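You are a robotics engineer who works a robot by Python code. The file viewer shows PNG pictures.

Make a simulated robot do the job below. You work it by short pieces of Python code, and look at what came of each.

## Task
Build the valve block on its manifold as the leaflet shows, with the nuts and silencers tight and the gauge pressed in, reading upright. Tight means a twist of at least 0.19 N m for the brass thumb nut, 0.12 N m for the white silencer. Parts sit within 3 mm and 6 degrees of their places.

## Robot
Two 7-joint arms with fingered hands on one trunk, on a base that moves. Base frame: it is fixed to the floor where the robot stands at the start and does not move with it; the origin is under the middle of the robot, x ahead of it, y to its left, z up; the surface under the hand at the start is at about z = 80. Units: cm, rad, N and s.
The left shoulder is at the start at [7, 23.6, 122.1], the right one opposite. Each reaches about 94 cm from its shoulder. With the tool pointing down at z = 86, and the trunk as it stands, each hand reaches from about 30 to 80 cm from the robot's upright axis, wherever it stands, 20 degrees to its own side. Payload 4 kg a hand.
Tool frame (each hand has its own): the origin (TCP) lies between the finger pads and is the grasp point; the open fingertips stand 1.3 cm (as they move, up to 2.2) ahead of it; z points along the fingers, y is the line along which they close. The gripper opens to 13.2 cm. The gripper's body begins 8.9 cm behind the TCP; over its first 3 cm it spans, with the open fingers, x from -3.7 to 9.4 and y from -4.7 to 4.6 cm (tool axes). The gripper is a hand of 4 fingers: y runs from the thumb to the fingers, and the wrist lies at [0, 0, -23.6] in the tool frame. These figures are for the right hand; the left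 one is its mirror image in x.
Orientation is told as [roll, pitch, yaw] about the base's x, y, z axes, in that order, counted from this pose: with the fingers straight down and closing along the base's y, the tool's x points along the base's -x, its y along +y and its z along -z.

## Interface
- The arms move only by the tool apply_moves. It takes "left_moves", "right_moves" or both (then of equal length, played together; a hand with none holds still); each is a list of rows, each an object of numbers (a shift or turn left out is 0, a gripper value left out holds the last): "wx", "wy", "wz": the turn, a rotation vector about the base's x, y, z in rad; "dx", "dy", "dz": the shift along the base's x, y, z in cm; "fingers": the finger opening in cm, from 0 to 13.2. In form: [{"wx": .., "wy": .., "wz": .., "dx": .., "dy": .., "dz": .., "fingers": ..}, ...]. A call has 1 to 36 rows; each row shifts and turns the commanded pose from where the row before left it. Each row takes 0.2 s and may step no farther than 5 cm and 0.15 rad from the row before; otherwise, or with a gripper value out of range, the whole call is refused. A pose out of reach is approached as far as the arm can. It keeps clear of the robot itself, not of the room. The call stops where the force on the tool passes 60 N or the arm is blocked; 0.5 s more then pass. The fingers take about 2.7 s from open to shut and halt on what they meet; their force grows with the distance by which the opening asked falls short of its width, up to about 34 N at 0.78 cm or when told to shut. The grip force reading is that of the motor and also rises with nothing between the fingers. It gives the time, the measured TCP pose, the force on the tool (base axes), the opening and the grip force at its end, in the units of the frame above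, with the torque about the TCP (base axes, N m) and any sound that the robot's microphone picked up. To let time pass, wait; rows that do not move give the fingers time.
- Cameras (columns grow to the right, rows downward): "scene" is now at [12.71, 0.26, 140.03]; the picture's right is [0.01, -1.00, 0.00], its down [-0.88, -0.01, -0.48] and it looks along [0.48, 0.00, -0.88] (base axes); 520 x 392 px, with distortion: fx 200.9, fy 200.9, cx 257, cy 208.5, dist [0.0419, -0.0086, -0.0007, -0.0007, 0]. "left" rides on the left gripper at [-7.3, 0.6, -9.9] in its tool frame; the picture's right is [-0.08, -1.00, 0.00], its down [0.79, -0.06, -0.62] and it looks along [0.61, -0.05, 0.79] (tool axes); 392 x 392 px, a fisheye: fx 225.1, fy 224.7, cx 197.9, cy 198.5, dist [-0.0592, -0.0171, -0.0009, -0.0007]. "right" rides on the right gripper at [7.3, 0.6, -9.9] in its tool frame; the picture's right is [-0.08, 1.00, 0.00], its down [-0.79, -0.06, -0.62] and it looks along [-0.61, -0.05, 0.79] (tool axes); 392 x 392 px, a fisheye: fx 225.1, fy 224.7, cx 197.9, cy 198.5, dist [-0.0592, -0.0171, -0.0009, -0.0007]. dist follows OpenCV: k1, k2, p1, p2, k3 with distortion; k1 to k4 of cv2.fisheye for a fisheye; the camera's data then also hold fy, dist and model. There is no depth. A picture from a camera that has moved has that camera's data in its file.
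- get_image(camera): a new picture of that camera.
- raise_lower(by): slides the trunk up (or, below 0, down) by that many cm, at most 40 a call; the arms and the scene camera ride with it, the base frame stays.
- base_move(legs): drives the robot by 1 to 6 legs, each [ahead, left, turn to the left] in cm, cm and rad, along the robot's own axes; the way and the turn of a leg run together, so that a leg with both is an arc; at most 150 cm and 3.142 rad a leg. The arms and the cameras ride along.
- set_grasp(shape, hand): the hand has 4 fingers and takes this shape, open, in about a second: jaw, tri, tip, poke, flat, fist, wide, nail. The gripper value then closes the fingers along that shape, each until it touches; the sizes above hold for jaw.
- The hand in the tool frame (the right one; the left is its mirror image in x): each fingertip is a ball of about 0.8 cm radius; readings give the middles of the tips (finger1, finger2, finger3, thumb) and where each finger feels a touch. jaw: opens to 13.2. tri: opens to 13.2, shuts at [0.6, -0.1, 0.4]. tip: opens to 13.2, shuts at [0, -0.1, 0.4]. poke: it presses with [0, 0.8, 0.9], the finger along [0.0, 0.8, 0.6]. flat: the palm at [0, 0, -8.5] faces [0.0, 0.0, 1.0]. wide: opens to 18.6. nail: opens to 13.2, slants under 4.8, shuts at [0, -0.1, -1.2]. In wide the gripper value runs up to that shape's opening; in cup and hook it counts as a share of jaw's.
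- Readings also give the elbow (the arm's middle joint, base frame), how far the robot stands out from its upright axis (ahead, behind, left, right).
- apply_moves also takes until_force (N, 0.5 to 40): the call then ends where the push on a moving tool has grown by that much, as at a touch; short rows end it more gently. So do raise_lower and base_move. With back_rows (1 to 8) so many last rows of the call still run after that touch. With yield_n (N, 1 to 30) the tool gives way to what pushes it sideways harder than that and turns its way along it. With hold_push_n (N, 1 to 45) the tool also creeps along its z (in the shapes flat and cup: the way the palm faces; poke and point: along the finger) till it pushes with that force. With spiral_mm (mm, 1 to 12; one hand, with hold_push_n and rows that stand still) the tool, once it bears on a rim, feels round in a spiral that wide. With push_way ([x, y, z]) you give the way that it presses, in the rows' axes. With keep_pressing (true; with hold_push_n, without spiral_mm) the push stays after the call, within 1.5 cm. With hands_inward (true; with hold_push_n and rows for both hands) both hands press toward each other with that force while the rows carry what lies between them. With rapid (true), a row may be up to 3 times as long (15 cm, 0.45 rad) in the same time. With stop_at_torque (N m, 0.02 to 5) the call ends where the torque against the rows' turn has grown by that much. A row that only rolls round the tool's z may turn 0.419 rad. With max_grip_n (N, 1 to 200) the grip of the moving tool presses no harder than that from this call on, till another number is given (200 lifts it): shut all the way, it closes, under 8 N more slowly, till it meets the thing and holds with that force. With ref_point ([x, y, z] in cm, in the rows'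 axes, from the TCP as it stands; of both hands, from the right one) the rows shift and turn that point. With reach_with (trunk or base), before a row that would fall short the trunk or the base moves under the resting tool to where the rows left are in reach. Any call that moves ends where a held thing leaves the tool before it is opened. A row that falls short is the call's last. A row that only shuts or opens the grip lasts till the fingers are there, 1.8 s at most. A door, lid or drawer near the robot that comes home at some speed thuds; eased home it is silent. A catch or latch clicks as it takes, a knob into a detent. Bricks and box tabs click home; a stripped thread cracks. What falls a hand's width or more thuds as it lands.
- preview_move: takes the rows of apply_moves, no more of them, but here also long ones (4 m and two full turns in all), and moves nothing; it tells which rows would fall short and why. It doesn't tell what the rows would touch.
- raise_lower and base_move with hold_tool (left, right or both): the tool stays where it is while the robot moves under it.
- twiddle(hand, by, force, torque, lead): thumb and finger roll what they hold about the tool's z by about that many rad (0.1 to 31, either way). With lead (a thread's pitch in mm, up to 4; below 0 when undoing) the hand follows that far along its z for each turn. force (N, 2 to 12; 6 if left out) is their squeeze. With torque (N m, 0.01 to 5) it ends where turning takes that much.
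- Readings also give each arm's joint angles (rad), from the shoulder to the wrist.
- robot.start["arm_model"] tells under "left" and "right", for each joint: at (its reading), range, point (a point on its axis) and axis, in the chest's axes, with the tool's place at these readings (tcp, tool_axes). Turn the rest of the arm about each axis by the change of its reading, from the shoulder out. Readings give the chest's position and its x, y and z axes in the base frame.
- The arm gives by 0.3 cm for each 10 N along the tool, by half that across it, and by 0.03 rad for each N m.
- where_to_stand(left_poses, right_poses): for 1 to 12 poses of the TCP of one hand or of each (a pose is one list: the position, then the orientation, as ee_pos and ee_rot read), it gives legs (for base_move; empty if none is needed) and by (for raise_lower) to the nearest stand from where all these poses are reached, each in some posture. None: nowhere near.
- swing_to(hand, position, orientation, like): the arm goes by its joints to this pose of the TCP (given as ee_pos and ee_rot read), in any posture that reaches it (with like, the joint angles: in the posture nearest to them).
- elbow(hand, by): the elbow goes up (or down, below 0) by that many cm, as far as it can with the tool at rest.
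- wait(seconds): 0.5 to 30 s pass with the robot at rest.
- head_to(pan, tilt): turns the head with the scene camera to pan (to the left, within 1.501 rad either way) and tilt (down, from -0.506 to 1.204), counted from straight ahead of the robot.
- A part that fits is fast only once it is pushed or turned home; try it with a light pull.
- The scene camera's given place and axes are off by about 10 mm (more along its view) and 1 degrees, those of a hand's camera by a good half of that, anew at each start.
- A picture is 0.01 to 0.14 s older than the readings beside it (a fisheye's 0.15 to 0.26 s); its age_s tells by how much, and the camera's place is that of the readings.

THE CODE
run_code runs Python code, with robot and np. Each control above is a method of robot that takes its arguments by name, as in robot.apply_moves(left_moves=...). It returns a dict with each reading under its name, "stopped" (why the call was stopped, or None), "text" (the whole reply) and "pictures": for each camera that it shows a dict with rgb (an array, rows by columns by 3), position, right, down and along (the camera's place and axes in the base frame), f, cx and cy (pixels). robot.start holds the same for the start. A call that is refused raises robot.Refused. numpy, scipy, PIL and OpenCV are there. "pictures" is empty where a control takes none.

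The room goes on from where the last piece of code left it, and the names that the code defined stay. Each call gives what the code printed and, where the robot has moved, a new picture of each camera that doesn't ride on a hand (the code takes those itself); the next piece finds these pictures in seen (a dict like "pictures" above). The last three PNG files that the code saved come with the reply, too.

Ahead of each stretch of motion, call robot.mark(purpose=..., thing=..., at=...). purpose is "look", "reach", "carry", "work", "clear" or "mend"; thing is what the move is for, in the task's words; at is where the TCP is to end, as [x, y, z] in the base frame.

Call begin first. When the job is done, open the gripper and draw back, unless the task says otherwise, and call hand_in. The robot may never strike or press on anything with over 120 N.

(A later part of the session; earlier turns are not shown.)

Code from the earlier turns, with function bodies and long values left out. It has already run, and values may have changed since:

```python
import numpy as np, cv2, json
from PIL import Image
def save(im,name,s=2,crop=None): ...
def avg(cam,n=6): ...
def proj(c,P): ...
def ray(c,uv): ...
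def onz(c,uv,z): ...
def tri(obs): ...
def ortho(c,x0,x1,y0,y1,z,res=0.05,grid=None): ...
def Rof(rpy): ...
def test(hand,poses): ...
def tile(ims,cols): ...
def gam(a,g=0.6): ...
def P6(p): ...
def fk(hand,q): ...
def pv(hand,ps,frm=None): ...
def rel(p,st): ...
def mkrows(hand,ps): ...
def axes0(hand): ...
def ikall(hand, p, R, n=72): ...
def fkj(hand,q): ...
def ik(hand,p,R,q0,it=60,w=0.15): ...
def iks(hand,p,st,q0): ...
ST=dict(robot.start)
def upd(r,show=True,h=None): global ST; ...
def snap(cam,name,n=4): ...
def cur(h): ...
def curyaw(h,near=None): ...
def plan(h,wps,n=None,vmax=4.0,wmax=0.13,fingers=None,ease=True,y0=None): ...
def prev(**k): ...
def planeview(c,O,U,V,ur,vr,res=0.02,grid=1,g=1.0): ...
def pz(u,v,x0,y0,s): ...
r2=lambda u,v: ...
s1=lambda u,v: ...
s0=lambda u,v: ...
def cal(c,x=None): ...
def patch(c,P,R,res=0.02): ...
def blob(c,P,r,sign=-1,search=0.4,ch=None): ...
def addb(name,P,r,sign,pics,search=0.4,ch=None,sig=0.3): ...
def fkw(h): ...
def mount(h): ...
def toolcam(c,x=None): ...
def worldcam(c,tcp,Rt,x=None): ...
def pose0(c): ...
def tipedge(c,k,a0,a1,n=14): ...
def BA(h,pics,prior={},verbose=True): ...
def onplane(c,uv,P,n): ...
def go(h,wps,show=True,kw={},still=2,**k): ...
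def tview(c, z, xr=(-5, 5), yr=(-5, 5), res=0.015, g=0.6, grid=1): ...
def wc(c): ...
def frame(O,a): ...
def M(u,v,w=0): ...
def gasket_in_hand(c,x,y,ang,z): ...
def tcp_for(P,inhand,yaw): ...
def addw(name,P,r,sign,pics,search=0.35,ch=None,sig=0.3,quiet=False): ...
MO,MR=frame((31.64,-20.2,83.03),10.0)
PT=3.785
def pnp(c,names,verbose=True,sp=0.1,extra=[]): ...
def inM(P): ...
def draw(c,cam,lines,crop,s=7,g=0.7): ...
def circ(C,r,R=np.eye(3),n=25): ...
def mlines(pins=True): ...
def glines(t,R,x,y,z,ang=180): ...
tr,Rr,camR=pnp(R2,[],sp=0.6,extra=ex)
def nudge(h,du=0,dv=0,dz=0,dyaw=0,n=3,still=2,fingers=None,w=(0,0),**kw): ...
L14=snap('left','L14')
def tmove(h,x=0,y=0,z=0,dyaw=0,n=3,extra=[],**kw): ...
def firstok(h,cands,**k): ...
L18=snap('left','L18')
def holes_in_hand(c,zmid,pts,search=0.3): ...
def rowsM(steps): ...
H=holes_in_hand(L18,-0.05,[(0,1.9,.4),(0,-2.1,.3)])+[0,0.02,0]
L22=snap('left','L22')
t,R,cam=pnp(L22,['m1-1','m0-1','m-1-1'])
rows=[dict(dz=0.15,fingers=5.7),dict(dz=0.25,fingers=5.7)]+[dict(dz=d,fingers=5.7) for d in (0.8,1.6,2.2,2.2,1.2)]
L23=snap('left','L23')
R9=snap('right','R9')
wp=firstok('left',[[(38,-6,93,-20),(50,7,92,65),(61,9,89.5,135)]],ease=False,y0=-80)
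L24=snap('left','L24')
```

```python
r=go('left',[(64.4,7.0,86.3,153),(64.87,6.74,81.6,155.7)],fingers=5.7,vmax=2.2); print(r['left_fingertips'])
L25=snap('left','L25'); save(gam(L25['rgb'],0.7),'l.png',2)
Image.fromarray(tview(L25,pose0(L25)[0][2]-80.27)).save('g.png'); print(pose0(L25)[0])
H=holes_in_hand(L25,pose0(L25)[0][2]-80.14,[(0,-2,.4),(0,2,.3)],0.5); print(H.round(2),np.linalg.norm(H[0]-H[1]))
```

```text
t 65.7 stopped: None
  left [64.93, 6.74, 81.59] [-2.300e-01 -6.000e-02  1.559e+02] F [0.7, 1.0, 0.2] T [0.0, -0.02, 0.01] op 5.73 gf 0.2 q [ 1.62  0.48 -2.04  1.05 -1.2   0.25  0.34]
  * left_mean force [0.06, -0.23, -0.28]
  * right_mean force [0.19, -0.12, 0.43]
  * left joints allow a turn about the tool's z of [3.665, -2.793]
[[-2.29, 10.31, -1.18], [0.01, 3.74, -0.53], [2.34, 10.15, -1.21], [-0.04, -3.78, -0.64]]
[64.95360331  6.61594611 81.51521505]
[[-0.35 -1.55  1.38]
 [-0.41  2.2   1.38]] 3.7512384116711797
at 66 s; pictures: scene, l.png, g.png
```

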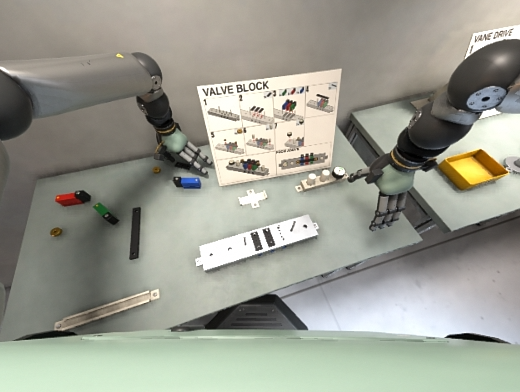

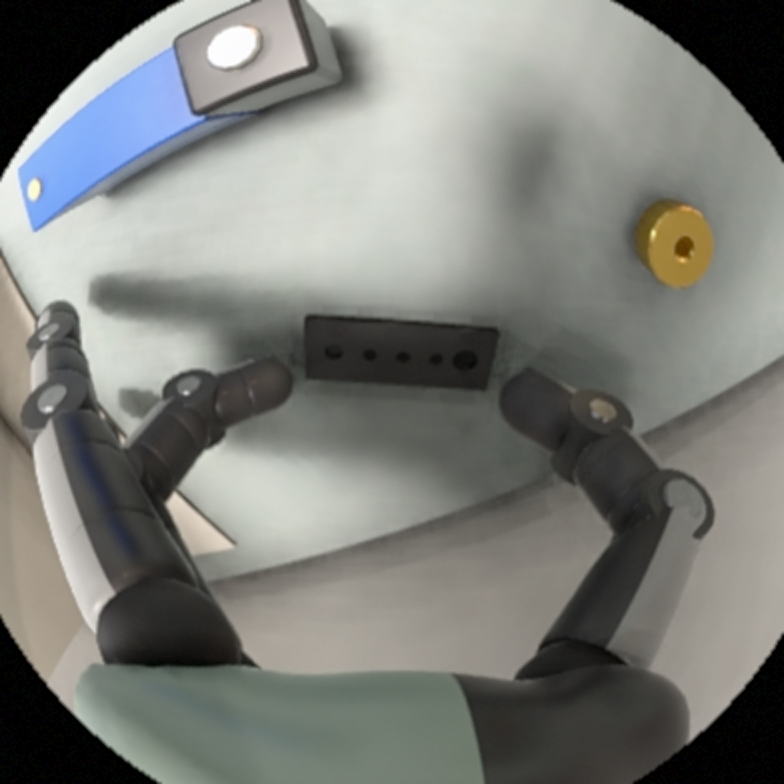

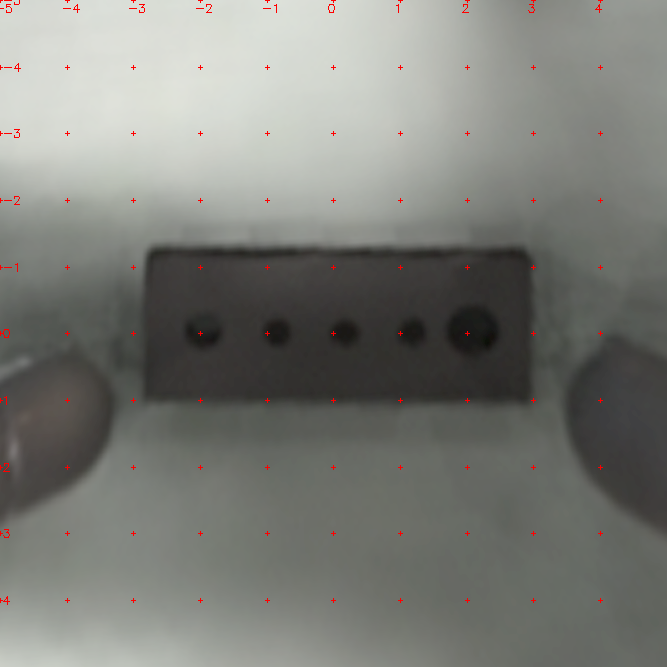

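```python
r=tmove('left',-0.03,-0.02,-0.9,0,n=3,extra=[dict(dz=-0.15)]*6,until_force=4)
L26=snap('left','L26')
Image.fromarray(tview(L26,pose0(L26)[0][2]-80.27)).save('g.png'); print(pose0(L26)[0])
```

```text
t 67.7 stopped: stopped in row 8 (left hand): the force on the tool changed by as much as was asked; the commanded pose now lies on the row's line, as far along as the tool got
  left [64.8, 6.83, 80.48] [-2.300e-01 -6.000e-02  1.559e+02] F [0.8, -0.3, 0.4] T [-0.01, -0.01, -0.02] op 5.73 gf 0.0 q [ 1.6   0.48 -2.04  1.04 -1.18  0.24  0.33]
  * left joints allow a turn about the tool's z of [3.665, -2.793]
  * stopped in row 8 (left hand) the force on the tool changed by as much as was asked; the commanded pose now lies on the row's line, as far along as the tool got
  tips [[-2.29, 10.31, -1.18], [0.01, 3.74, -0.53], [2.34, 10.15, -1.21], [-0.06, -3.78, -0.74]]
[64.83516794  6.79750109 80.49092987]
at 68 s; pictures: scene, g.png
```

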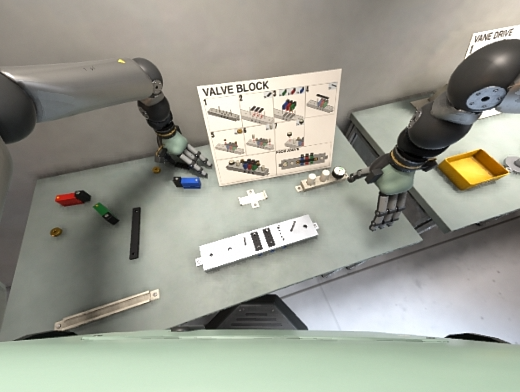

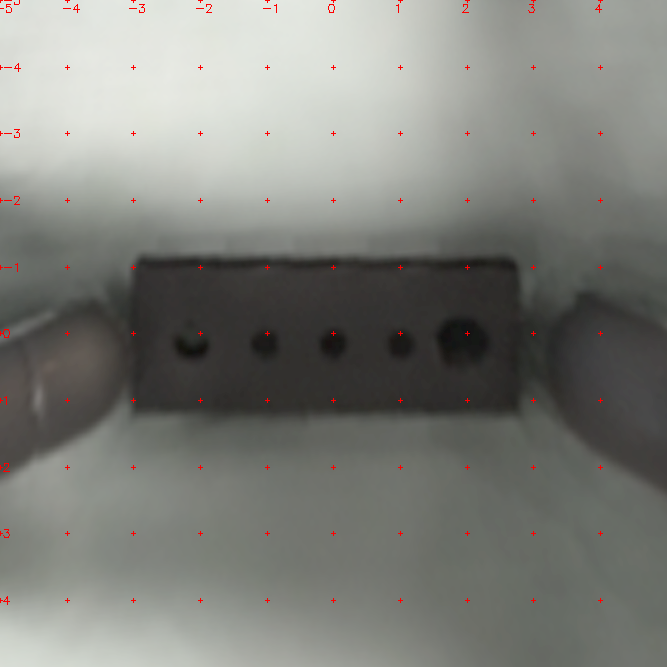

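```python
rows=[dict(dz=-0.25),dict(dz=-0.2),dict(dz=-0.15,fingers=4.3),dict(fingers=4.3)]
r=upd(robot.apply_moves(left_moves=rows,max_grip_n=7),h='left'); print(r['left_fingertips'])
L27=snap('left','L27')
if 4.6<ST['left_opening']<5.4:
    T=M(0,-PT,0)
    robot.mark(purpose='carry',thing='gasket',at=[float(T[0]),float(T[1]),83.2])
    r=upd(robot.apply_moves(left_moves=[dict(dz=0.4),dict(dz=0.6),dict(dz=0.8),dict(dz=0.8)]),h='left'); print(r['left_fingertips'])
L28=snap('left','L28')
Image.fromarray(tile([tview(L27,pose0(L27)[0][2]-80.27),tview(L28,-0.18)],2)).save('g.png')
```

```text
t 69.0 stopped: None
  left [64.94, 6.92, 80.14] [-2.900e-01  6.000e-02  1.559e+02] F [0.2, 0.5, 7.6] T [0.14, -0.04, -0.04] op 5.06 gf 4.8 q [ 1.59  0.48 -2.04  1.04 -1.18  0.23  0.33]
  * left_touch [None, [0.01, 2.82, -0.25], None, [0.0, -2.97, -0.17]]
  * left joints allow a turn about the tool's z of [3.665, -2.793]
[[-2.37, 9.9, -0.93], [-0.01, 3.21, -0.82], [2.26, 9.88, -0.94], [-0.02, -3.55, -0.89]]
t 70.9 stopped: None
  left [64.91, 6.76, 82.46] [-1.100e-01 -6.000e-02  1.559e+02] F [-1.0, -0.5, -0.1] T [-0.02, -0.01, -0.01] op 4.95 gf 7.3 q [ 1.63  0.49 -2.02  1.08 -1.22  0.24  0.34]
  * left_touch [None, [0.0, 2.79, -0.18], None, [-0.17, -3.04, 0.07]]
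  * left joints allow a turn about the tool's z of [3.665, -2.793]
[[-2.28, 7.9, 0.36], [0.05, 3.13, -1.06], [2.29, 7.77, 0.29], [0.07, -3.58, -0.97]]
at 71 s; pictures: scene, g.png
```

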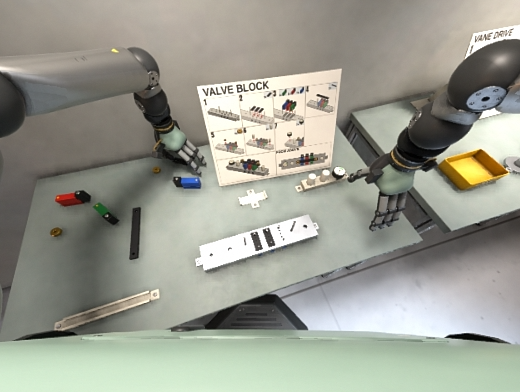

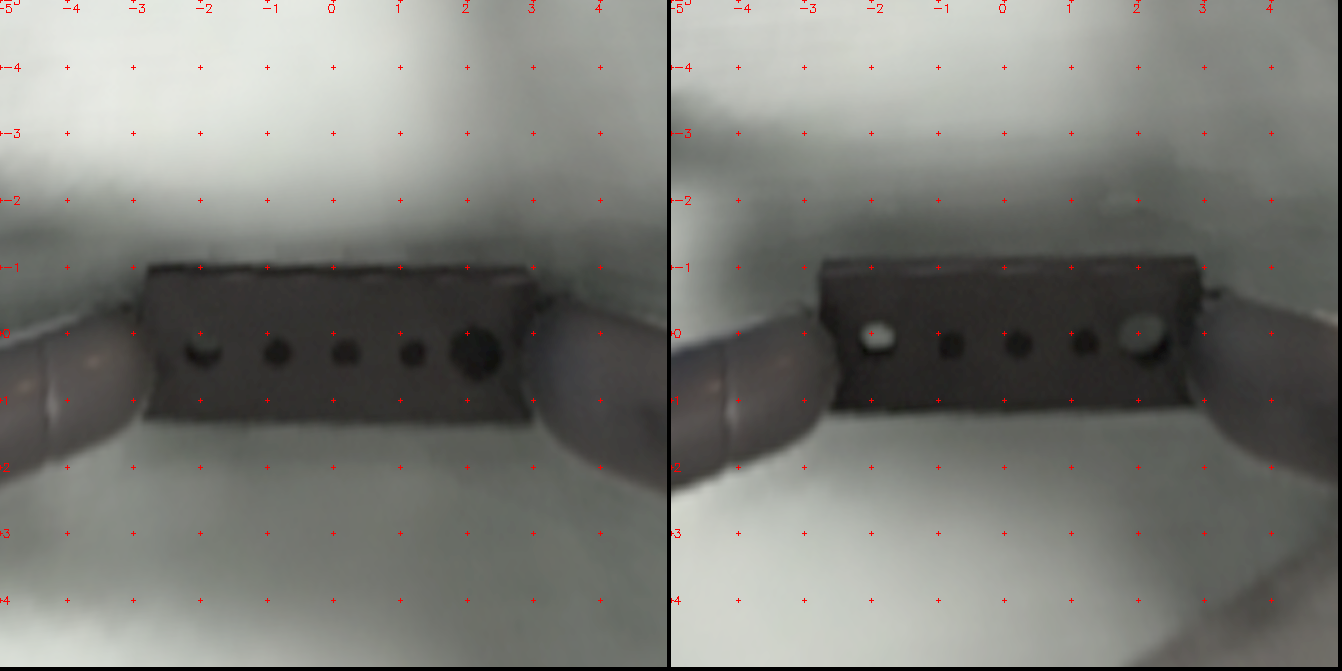

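```python
wp=firstok('left',[[(64,7.5,88,152),(53,5,91,135),(40,-13,93,110),(T[0]+0.3,T[1]+0.3,91,100),(T[0],T[1],86,100)]],y0=156)
r=go('left',wp,y0=156); print(r['left_fingertips'])
L29=snap('left','L29'); R10=snap('right','R10'); save(gam(L29['rgb'],0.7),'l.png',3); Image.fromarray(tview(L29,-0.18)).save('g.png')
```

```text
0 ok 19
t 75.8 stopped: None
  left [32.06, -24.05, 86.02] [ -0.11  -0.11 100.04] F [-0.5, 0.9, -0.1] T [0.0, -0.01, 0.0] op 4.95 gf 6.8 q [ 1.78 -0.05 -1.92  1.9  -1.16  0.08  0.67]
  * left_mean force [0.34, -0.26, -0.25]
  * left_touch [None, [-0.05, 2.76, -0.16], None, [-0.08, -3.01, -0.02]]
  * right_mean force [-0.2, 0.19, 0.05]
  * left joints allow a turn about the tool's z of [3.84, -2.443]
[[-2.31, 7.86, 0.44], [0.05, 3.13, -1.06], [2.29, 7.77, 0.29], [0.07, -3.58, -0.97]]
at 76 s; pictures: scene, l.png, g.png
```

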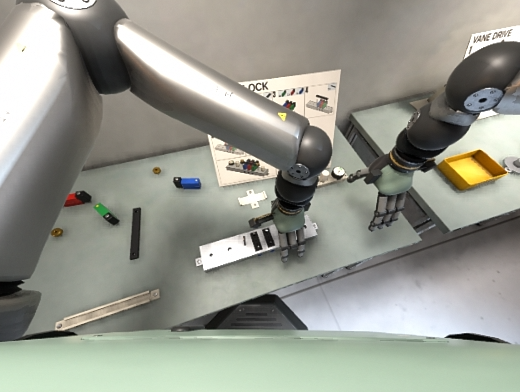

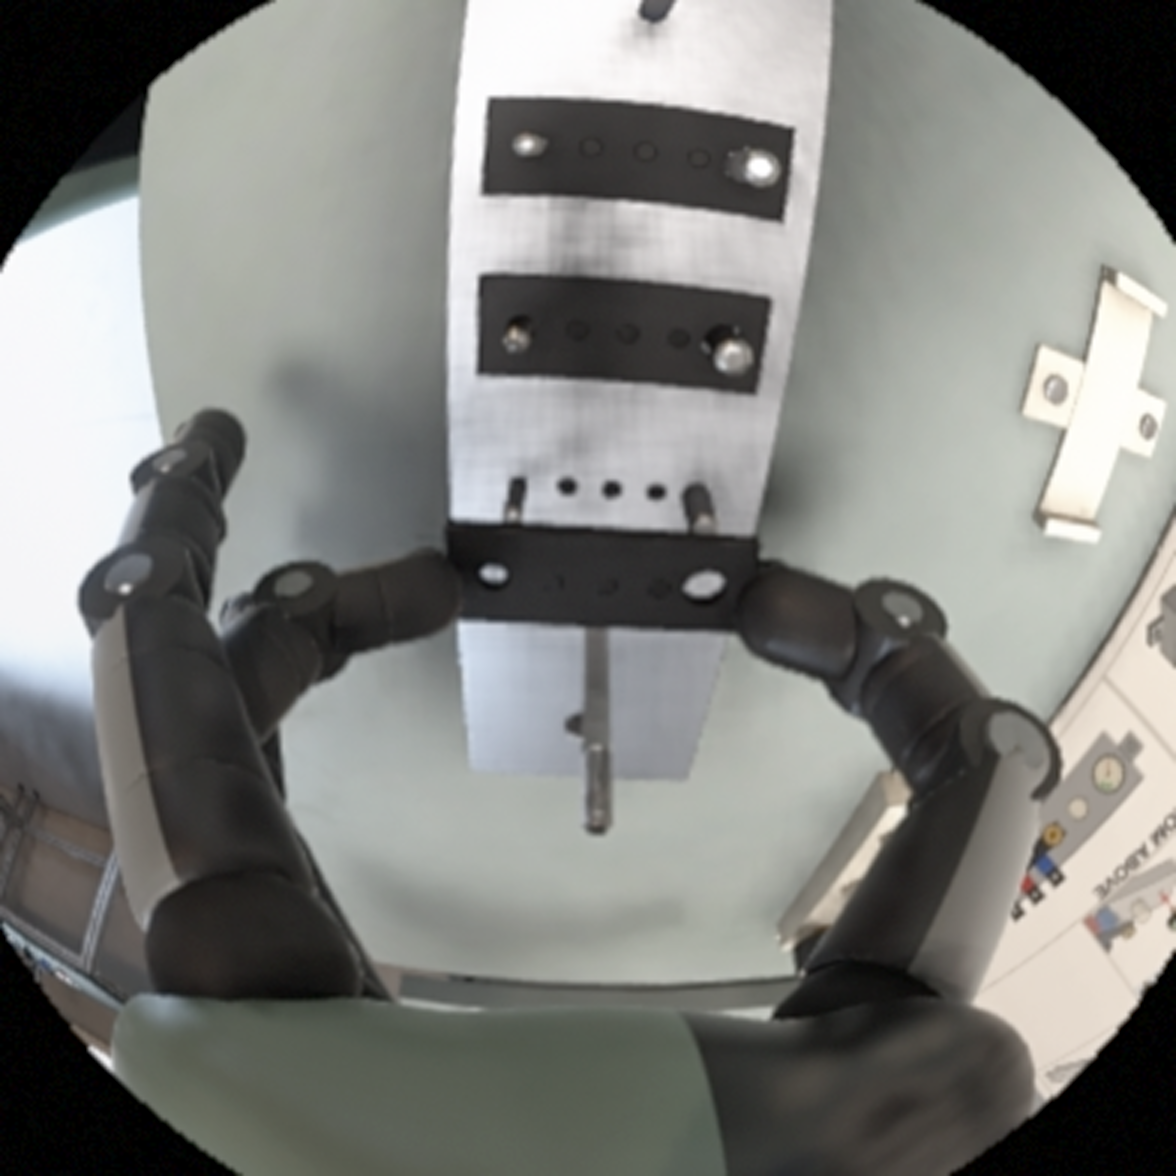

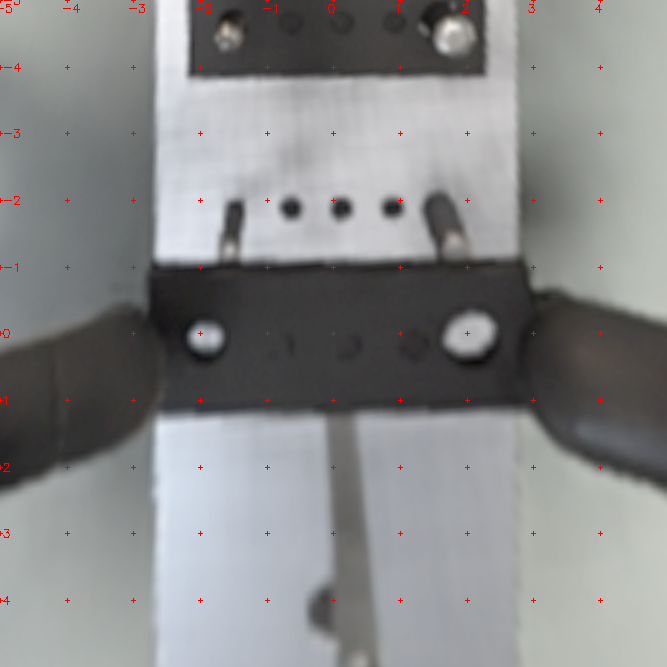

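```python
t,R,cam=pnp(L29,['m1-1','m0-1','m-1-1'])
H=holes_in_hand(L29,-0.02,[(0.1,-2.1,.4),(0.1,1.9,.3)]); print(H.round(2),np.linalg.norm(H[0]-H[1]))
print('holes',(inM(t+H@R.T)-[0,-PT,0]).round(2))
gl=glines(t,R,H[:,0].mean(),H[:,1].mean(),-0.15,-90)
Image.fromarray(draw(L29,cam,mlines()+gl,np.array([130,30,280,225]),6,0.55)).save('l.png')
Image.fromarray(np.hstack([draw(R10,camR,mlines()+gl,np.array([170,245,230,315]),12),draw(R10,camR,[],np.array([170,245,230,315]),12)])).save('r.png')
```

```text
pnp d [-0.15 -0.09  0.01] [-0.01  0.01  0.05] [('m1-1', [-0.1, 0.1], 39), ('m0-1', [-0.1, 0.0], 39), ('m-1-1', [0.1, -0.1], 38)]
[[ 0.11 -2.09 -0.02]
 [ 0.17  1.94 -0.02]] 4.030903441599329
holes [[ 1.8  -0.24  3.06]
 [-2.23 -0.29  3.05]]
at 76 s; pictures: l.png, r.png
```

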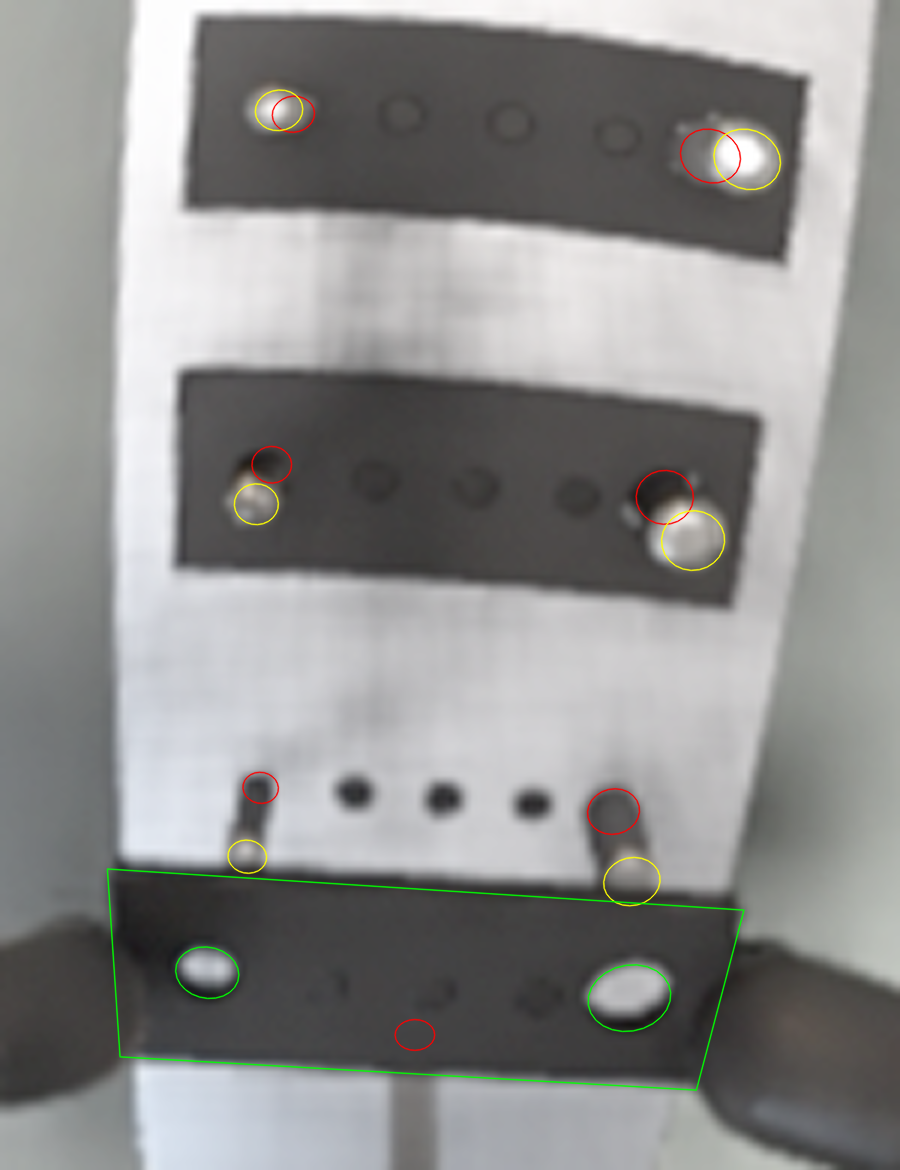

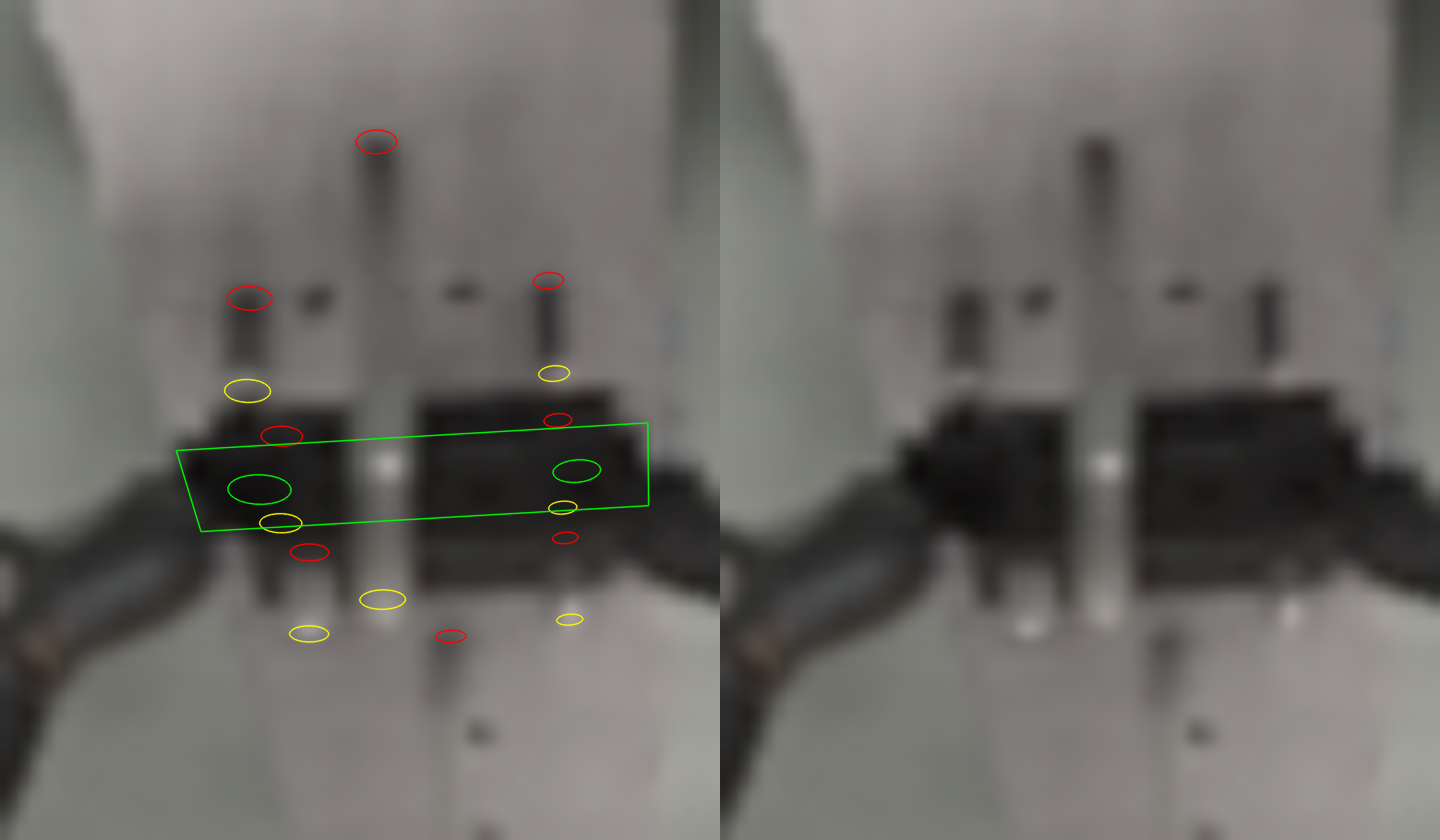

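```python
r=nudge('left',0.2,0.22,-1.2,-0.4,n=4,until_force=3)
L30=snap('left','L30')
def capblobs(cam,js):
    ex=[]
    for j in js:
        for u,r_ in((2,.3),(-2,.2)):
            P=M(u,j*PT,1.42); uv,Q,sc=blob(cam,P,r_,1,0.25); ex.append((P,uv,0.7,sc)); print('cap',j,u,(inM(Q)[0]-[u,j*PT,0]).round(2),int(sc))
    return ex
ex=capblobs(wc(L29),[0,1]); print(inM(pose0(L29)[0]),inM(t))
ex=capblobs(wc(L30),[0,1]); print(inM(pose0(L30)[0]))
t,R,cam=pnp(L30,['m1-1','m0-1','m-1-1'])
print('holes',(inM(t+H@R.T)-[0,-PT,0]).round(2))
gl=glines(t,R,H[:,0].mean(),H[:,1].mean(),-0.15,-90)
Image.fromarray(draw(L30,cam,mlines()+gl,np.array([130,85,280,225]),7,0.55)).save('l.png')
```

```text
t 77.2 stopped: None
  left [32.17, -23.72, 84.75] [-6.000e-02 -2.900e-01  9.958e+01] F [-0.6, -0.3, 0.2] T [0.02, -0.01, -0.01] op 4.95 gf 7.1 q [ 1.76 -0.05 -1.95  1.89 -1.15  0.06  0.65]
  * left_mean force [-0.28, 0.43, -0.56]
  * left_touch [None, [0.02, 2.8, -0.22], None, [-0.19, -3.01, -0.03]]
  * right_mean force [0.01, -0.4, -0.44]
  * left joints allow a turn about the tool's z of [3.84, -2.443]
cap 0 2 [0.06 0.16 1.42] 36
cap 0 -2 [0.12 0.14 1.42] 22
cap 1 2 [0.11 0.09 1.42] 57
cap 1 -2 [0.11 0.07 1.42] 42
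[[-0.1216036  -3.84568557  3.02953147]] [[-0.29022273 -3.91107562  3.0395965 ]]
cap 0 2 [-0.12  0.16  1.42] 27
cap 0 -2 [-0.04  0.08  1.42] 30
cap 1 2 [-0.09  0.01  1.42] 56
cap 1 -2 [-0.07 -0.01  1.42] 46
[[ 3.25113244e-03 -3.59995008e+00  1.67950819e+00]]
pnp d [ 0.03 -0.04  0.05] [0.01 0.   0.07] [('m1-1', [-0.0, 0.2], 14), ('m0-1', [0.2, -0.0], 16), ('m-1-1', [-0.1, -0.1], 15)]
holes [[ 2.12  0.01  1.75]
 [-1.92 -0.    1.74]]
at 77 s; pictures: scene, l.png
```

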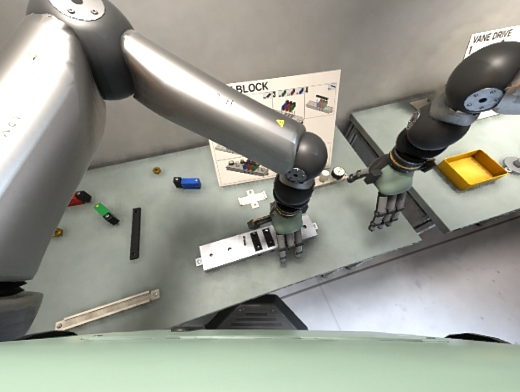

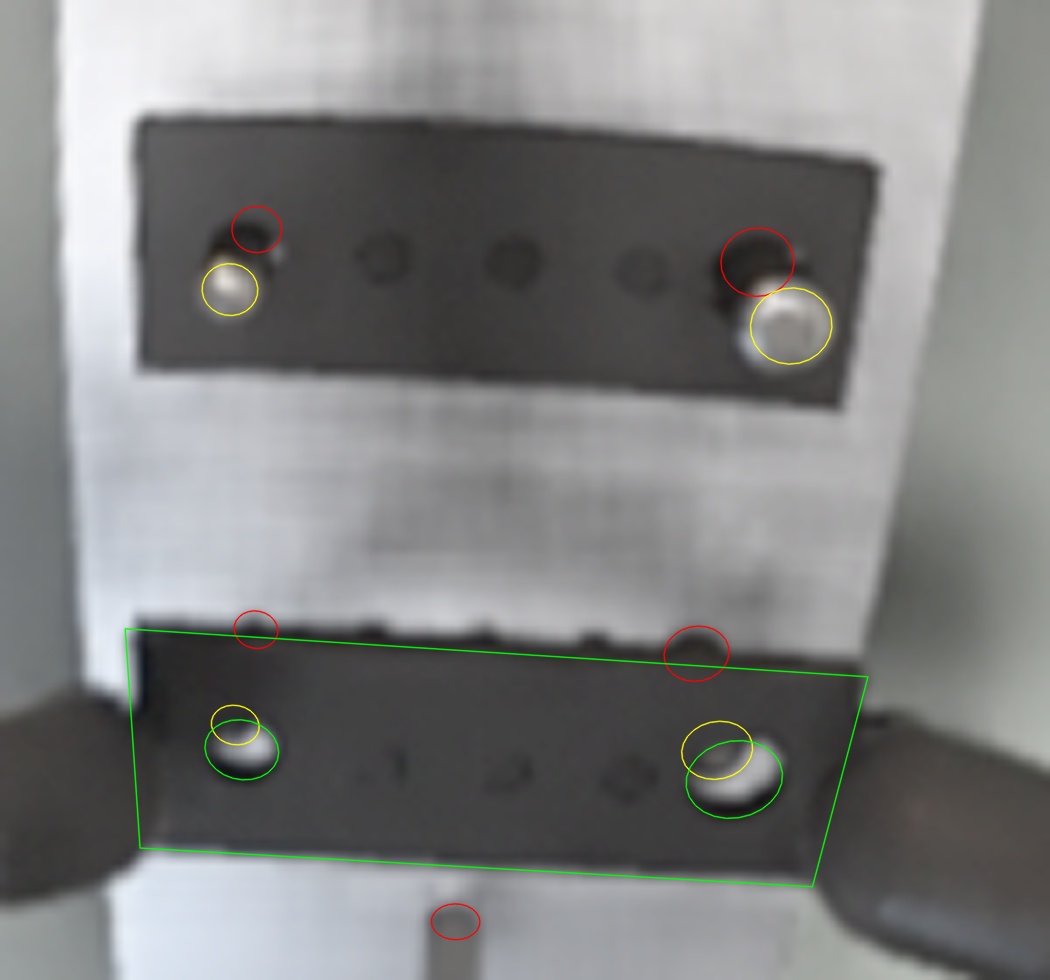

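```python
r=upd(robot.apply_moves(left_moves=rowsM([(-0.1,0,-0.03)]+[(0,0,-0.15)]*3+[(0,0,-0.25)]*4),until_force=5),h='left')
L31=snap('left','L31')
Image.fromarray(draw(L31,cam,[],np.array([130,85,280,225]),7,0.55)).save('l.png')
```

```text
t 78.9 stopped: stopped in row 6 (left hand): the force on the tool changed by as much as was asked; the commanded pose now lies on the row's line, as far along as the tool got
  left [32.1, -23.91, 84.49] [ 0.   -0.29 99.58] F [-0.2, -0.2, -0.8] T [0.01, 0.01, -0.05] op 4.95 gf 7.0 q [ 1.76 -0.05 -1.95  1.89 -1.15  0.06  0.65]
  * left_touch [None, [-0.09, 2.93, -0.3], None, [0.02, -2.82, -0.11]]
  * left joints allow a turn about the tool's z of [3.84, -2.443]
  * stopped in row 6 (left hand) the force on the tool changed by as much as was asked; the commanded pose now lies on the row's line, as far along as the tool got
at 79 s; pictures: scene, l.png
```

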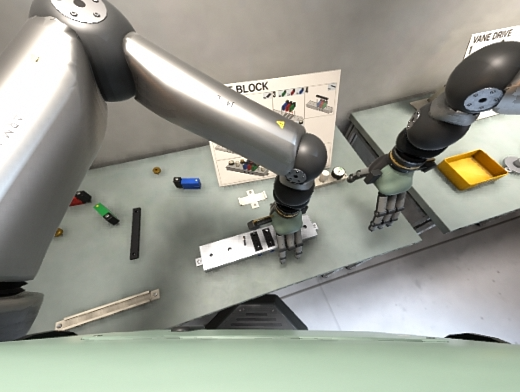

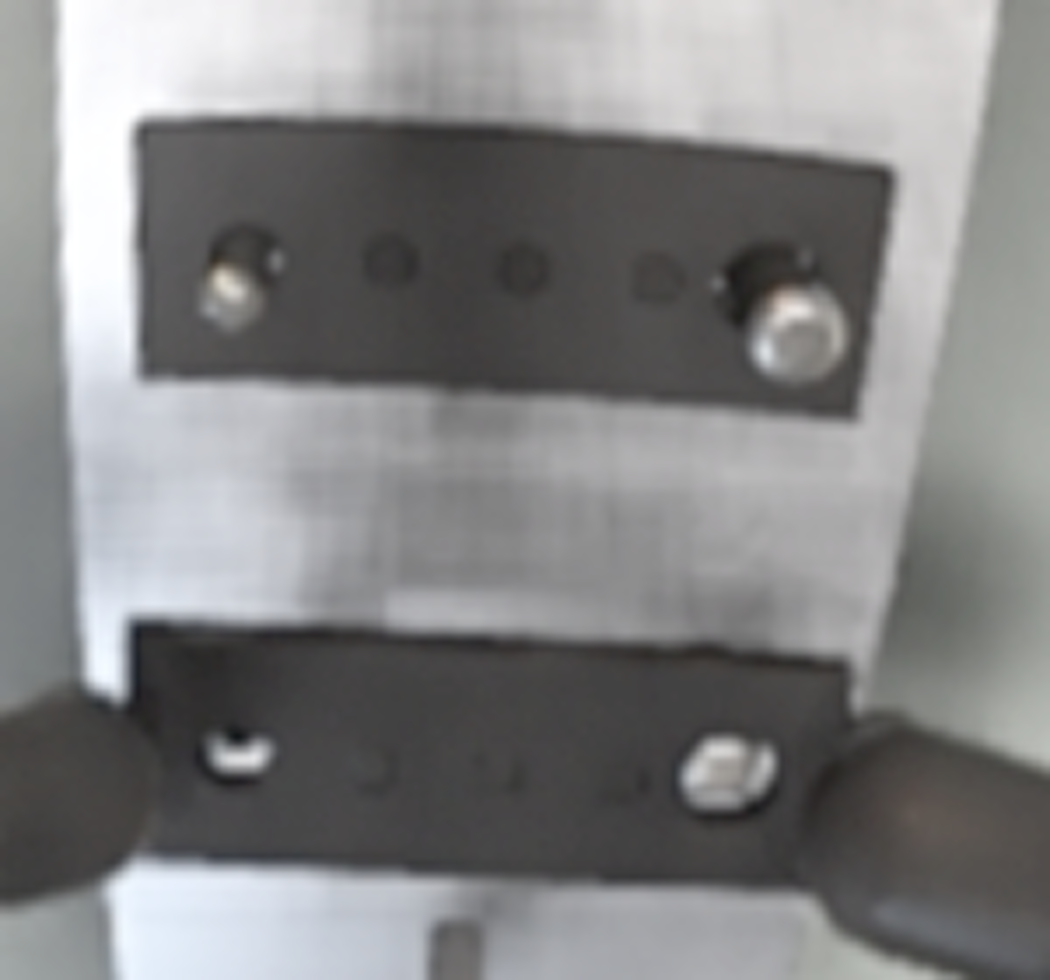

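```python
def gasket_edges(cam,j,w=0.27):
    # edge points of a seated gasket (top outline, near side gets the bottom edge) for pose tracking
    pass
def track(c0,cam0,c1,pts,hw=9):
    # subpixel shift of patches around 3D points between two pictures, via rectified patches
    out=[]; cam1=wc(c1)
    for P in pts:
        a,X,Y=patch(cam0,P,0.9,0.03); b,_,_=patch(cam1,P,1.3,0.03)
        m=cv2.matchTemplate(b.mean(2),a.mean(2),cv2.TM_CCOEFF_NORMED); i,j=np.unravel_index(m.argmax(),m.shape)
        i=np.clip(i,1,m.shape[0]-2); j=np.clip(j,1,m.shape[1]-2)
        di=0.5*(m[i-1,j]-m[i+1,j])/(m[i-1,j]-2*m[i,j]+m[i+1,j]); dj=0.5*(m[i,j-1]-m[i,j+1])/(m[i,j-1]-2*m[i,j]+m[i,j+1])
        o=(m.shape[0]-1)/2; Q=np.array(P)-np.array([i+di-o,j+dj-o,0])*0.03
        out.append((np.array(P),proj(cam1,Q)[0],0.3,m.max()))
    return out
t29,R29,cam29=pnp(L29,['m1-1','m0-1','m-1-1'],False)
GC=[M(u,j*PT+v,0.2) for j in(0,1) for u in(-2.9,2.9) for v in(-1.1,1.1)]
for c in (L30,L31):
    ex=track(L29,cam29,c,GC); t,R,cam=pnp(c,[],extra=ex); print([np.round(proj(cam,e[0])[0]-e[1],1).tolist() for e in ex],inM(t).round(2))
H2=holes_in_hand(L31,-0.02,[(0.1,-2.05,.4),(0.1,1.95,.3)]); print(H2.round(2))
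print('holes',(inM(t+(H+[0,0.05,0])@R.T)-[0,-PT,0]).round(2))
gl=glines(t,R,H[:,0].mean(),H[:,1].mean()+0.05,-0.15,-90)
Image.fromarray(np.vstack([draw(L31,cam,mlines()+gl,np.array([140,165,270,220]),10,0.55),draw(L31,cam,[],np.array([140,165,270,220]),10,0.55)])).save('l.png')
```

```text
pnp d [0.02 0.03 0.05] [ 0.01 -0.04 -0.01] []
[[-0.1, -0.3], [-0.2, 0.0], [0.3, -0.3], [-0.0, 0.2], [-0.1, 0.1], [0.0, 0.1], [0.1, -0.1], [0.0, 0.1]] [[ 0.03 -3.58  1.73]]
pnp d [-0.06  0.1   0.11] [ 0.01 -0.07 -0.02] []
[[-0.1, -0.3], [-0.2, 0.0], [0.3, -0.4], [-0.0, 0.5], [-0.1, 0.1], [0.0, 0.1], [0.1, -0.1], [0.1, 0.1]] [[-0.03 -3.61  1.48]]
[[ 0.13 -1.97 -0.02]
 [ 0.31  1.93 -0.02]]
holes [[ 2.01  0.05  1.5 ]
 [-2.02  0.03  1.5 ]]
at 79 s; pictures: l.png
```

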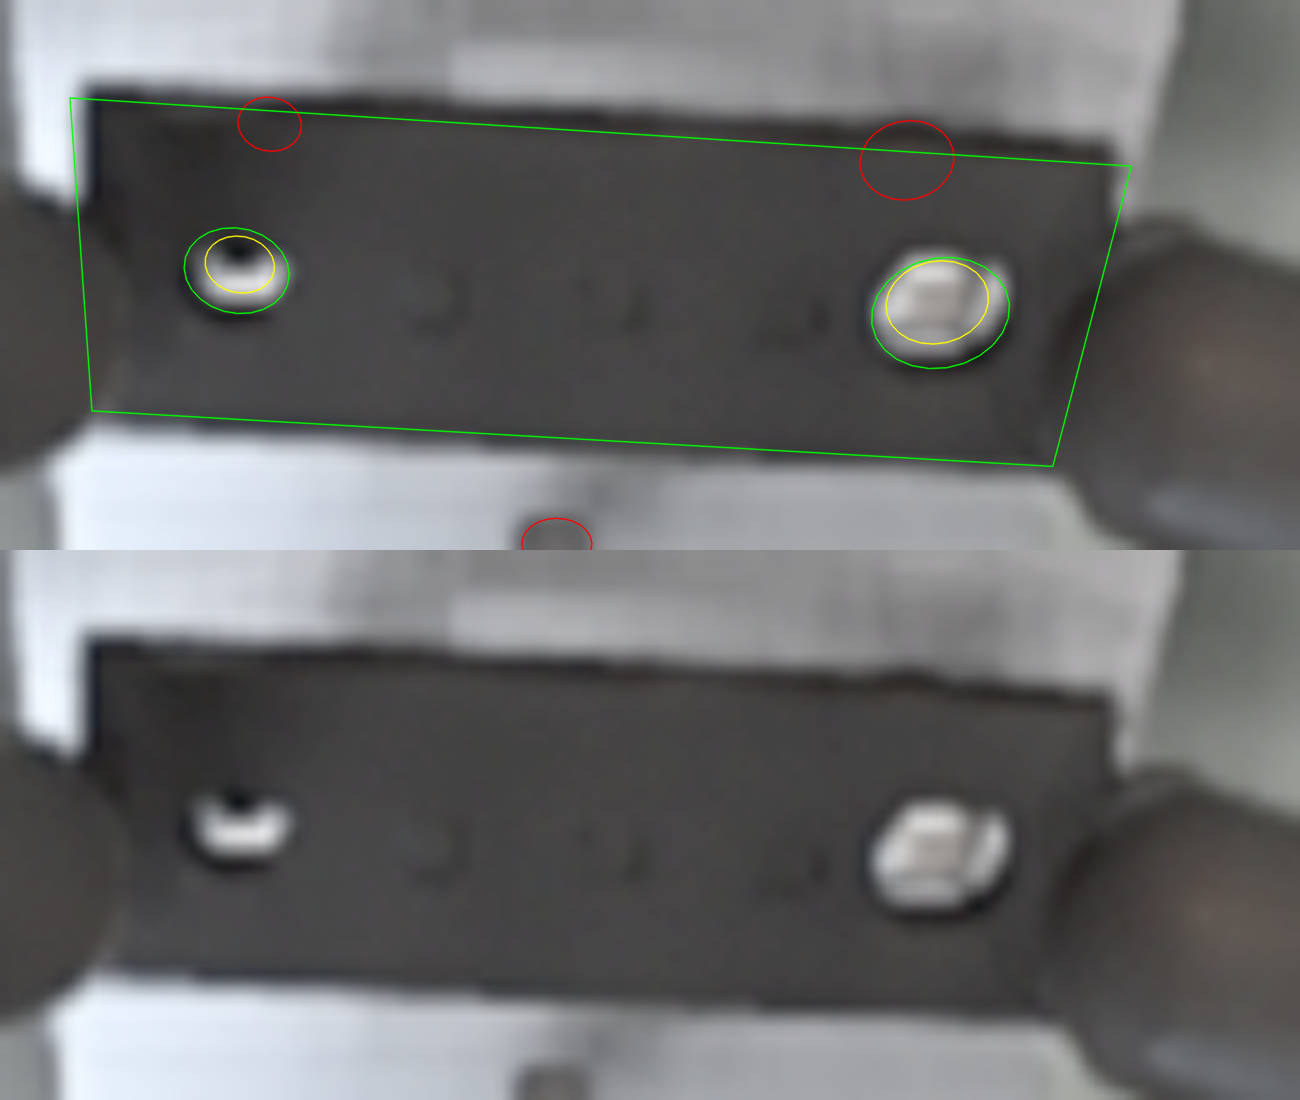

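```python
r=upd(robot.apply_moves(left_moves=rowsM([(-0.02,-0.07,0),(0,0,-0.15),(0,0,-0.15),(0,0,0),(0,0,0),(0,0,0)])),h='left')
L32=snap('left','L32')
ex=track(L29,cam29,L32,GC); t,R,cam=pnp(L32,[],extra=ex); print('holes',(inM(t+(H+[0,0.05,0])@R.T)-[0,-PT,0]).round(2))
gl=glines(t,R,H[:,0].mean(),H[:,1].mean()+0.05,-0.15,-90)
Image.fromarray(np.vstack([draw(L32,cam,mlines()+gl,np.array([140,165,270,220]),10,0.55),draw(L32,cam,[],np.array([140,165,270,220]),10,0.55)])).save('l.png')
```

```text
t 80.2 stopped: None
  left [32.11, -23.97, 84.21] [ 0.   -0.29 99.58] F [-0.5, -0.6, 0.8] T [0.03, 0.0, 0.05] op 4.99 gf 7.2 q [ 1.75 -0.05 -1.96  1.88 -1.14  0.05  0.65]
  * left_mean force [0.31, -1.19, 1.0]
  * left_touch [None, [0.01, 2.98, -0.29], None, [0.03, -2.98, -0.15]]
  * right_mean force [-0.07, -0.27, -0.18]
  * left joints allow a turn about the tool's z of [3.84, -2.443]
pnp d [0.04 0.17 0.04] [ 0.01 -0.05 -0.01] []
holes [[ 2.03  0.02  1.21]
 [-2.   -0.    1.2 ]]
at 80 s; pictures: scene, l.png
```

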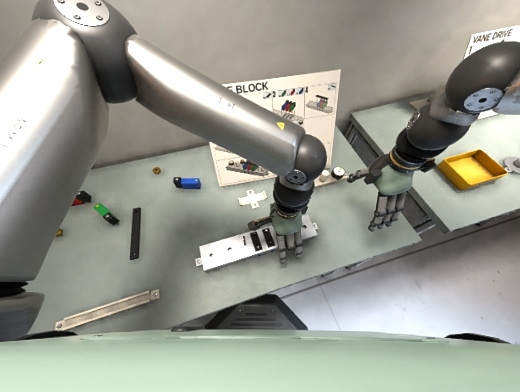

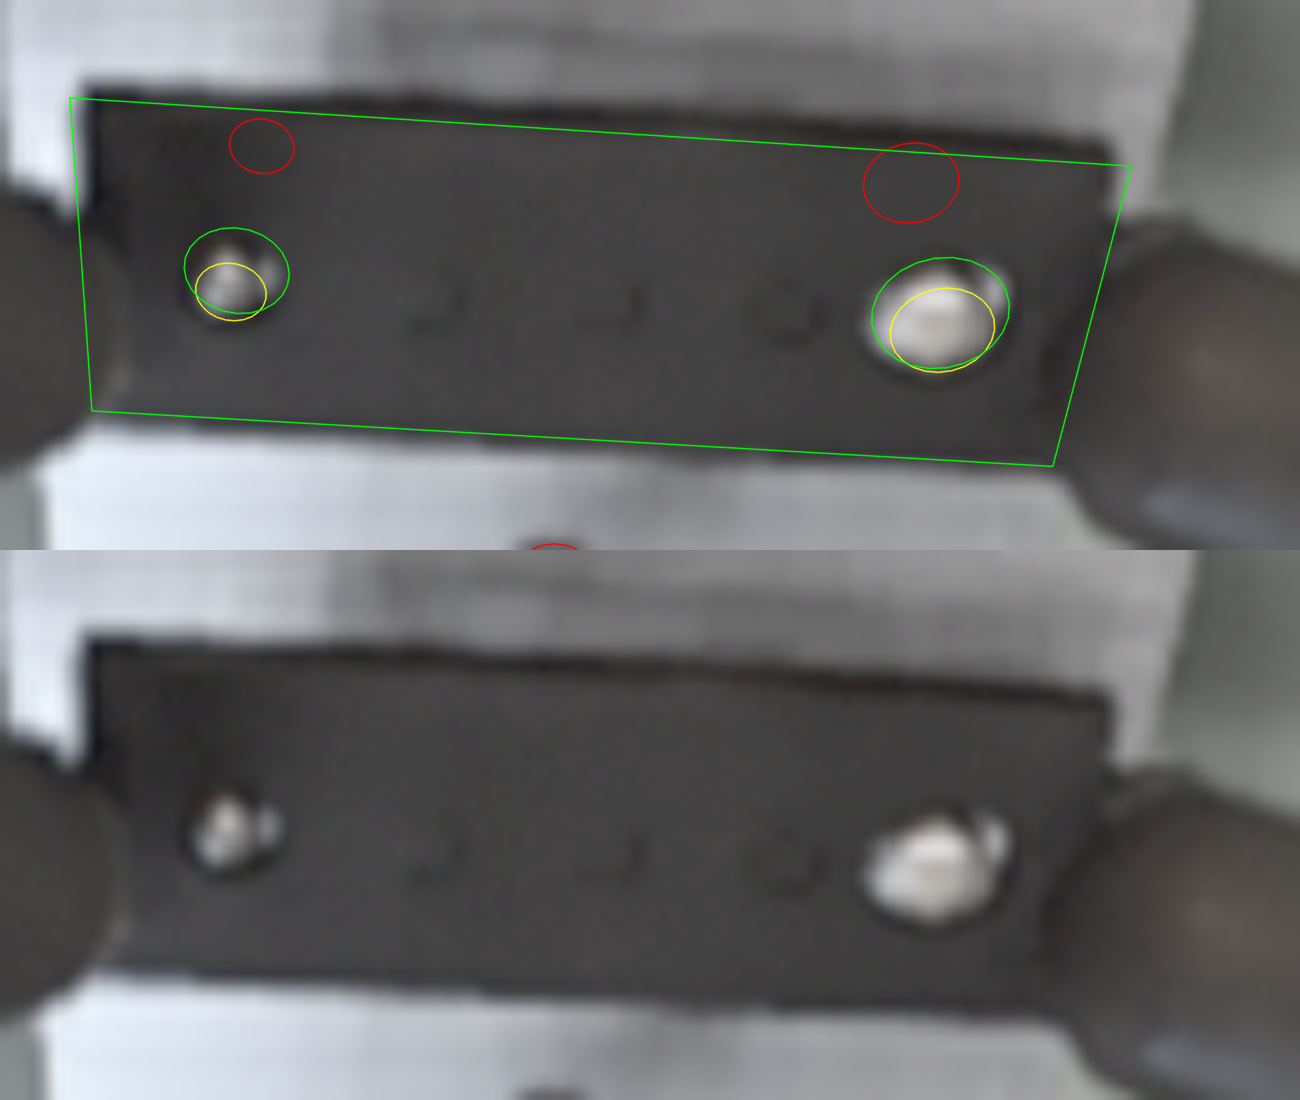

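```python
r=upd(robot.apply_moves(left_moves=rowsM([(-0.02,-0.05,-0.2)]+[(0,0,-0.25)]*3),until_force=6),h='left')
L33=snap('left','L33')
Image.fromarray(draw(L33,cam,[],np.array([130,85,280,225]),6,0.55)).save('l.png')
```

```text
t 81.3 stopped: None
  left [32.17, -23.79, 83.19] [ 0.   -0.23 99.64] F [-1.1, -3.1, 2.7] T [-0.01, 0.02, 0.08] op 4.99 gf 6.8 q [ 1.73 -0.06 -1.97  1.87 -1.14  0.04  0.64]
  * left_touch [None, [0.06, 2.87, -0.31], None, [0.05, -2.81, -0.1]]
  * left joints allow a turn about the tool's z of [3.84, -2.443]
at 81 s; pictures: scene, l.png
```

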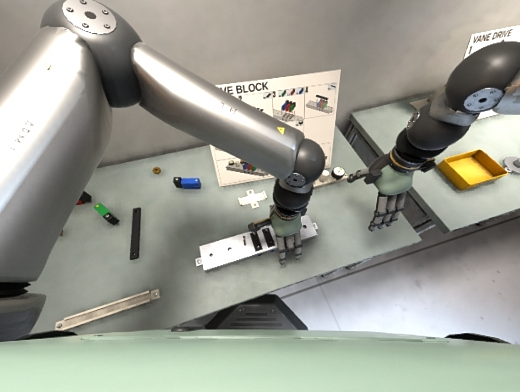

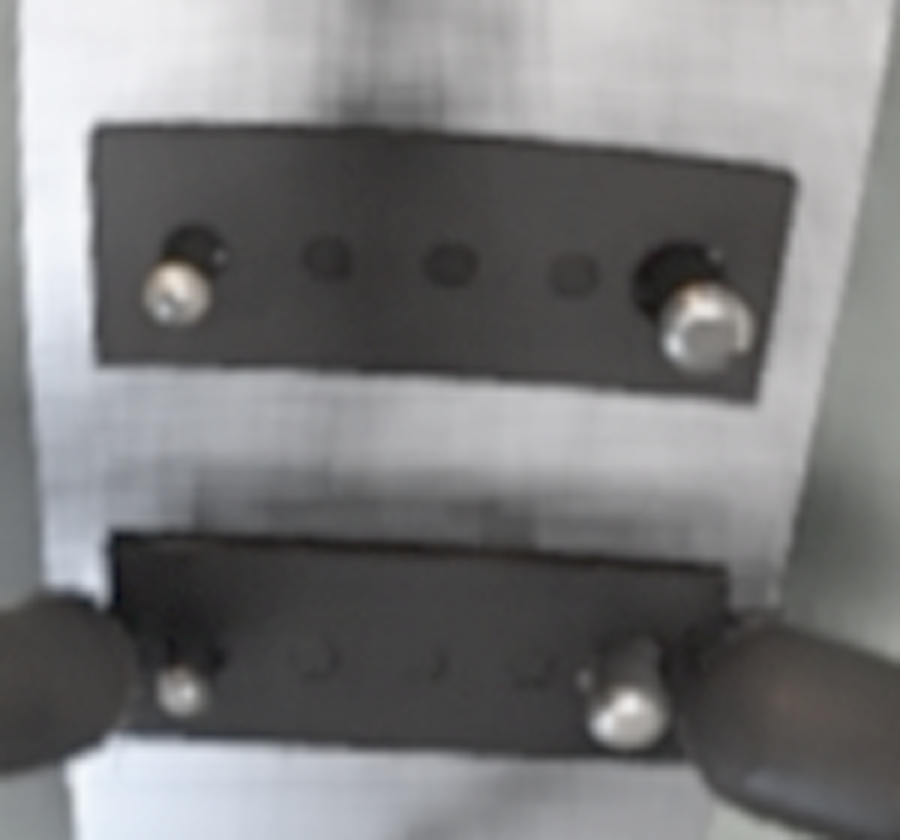

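```python
robot.mark(purpose='clear',thing='gasket',at=[32.1,-23.8,91.3])
rows=[dict(dz=0.1,dy=-0.08,fingers=5.7),dict(dz=0.25,fingers=5.7)]+[dict(dz=d,fingers=5.7) for d in (0.8,1.6,2.2,2.2,1.2)]
r=upd(robot.apply_moves(left_moves=rows),h='left')
L34=snap('left','L34'); R11=snap('right','R11')
gls=sum([glines(M(0,j*PT,0.27),MR,0,0,0,0)[:1] for j in(-1,0,1)],[])
Image.fromarray(np.hstack([draw(R11,camR,gls,np.array([175,245,230,315]),11),cv2.resize(draw(L34,cam,[],np.array([140,35,280,175]),6,0.55),(770,770))])).save('r.png')
Image.fromarray(np.hstack([draw(L24,cam,[],np.array([65,80,170,180]),7,0.6),cv2.resize(draw(L25,cam,[],np.array([0,0,190,130]),5,0.6),(1023,700))])).save('l.png')
Image.fromarray(np.hstack([draw(L18,cam,[],np.array([0,215,50,285]),10,0.5),draw(L14,cam,[],np.array([330,205,392,275]),10,0.5),draw(L14,cam,[],np.array([325,280,375,350]),10,0.5)])).save('g.png')
```

```text
t 83.1 stopped: None
  left [32.35, -23.84, 91.54] [-0.11 -0.11 99.52] F [0.4, -0.9, 0.1] T [0.01, 0.03, -0.03] op 5.74 gf 0.0 q [ 1.87 -0.01 -1.82  1.94 -1.23  0.18  0.68]
  * left joints allow a turn about the tool's z of [3.84, -2.269]
at 83 s; pictures: scene, r.png, l.png, g.png
```

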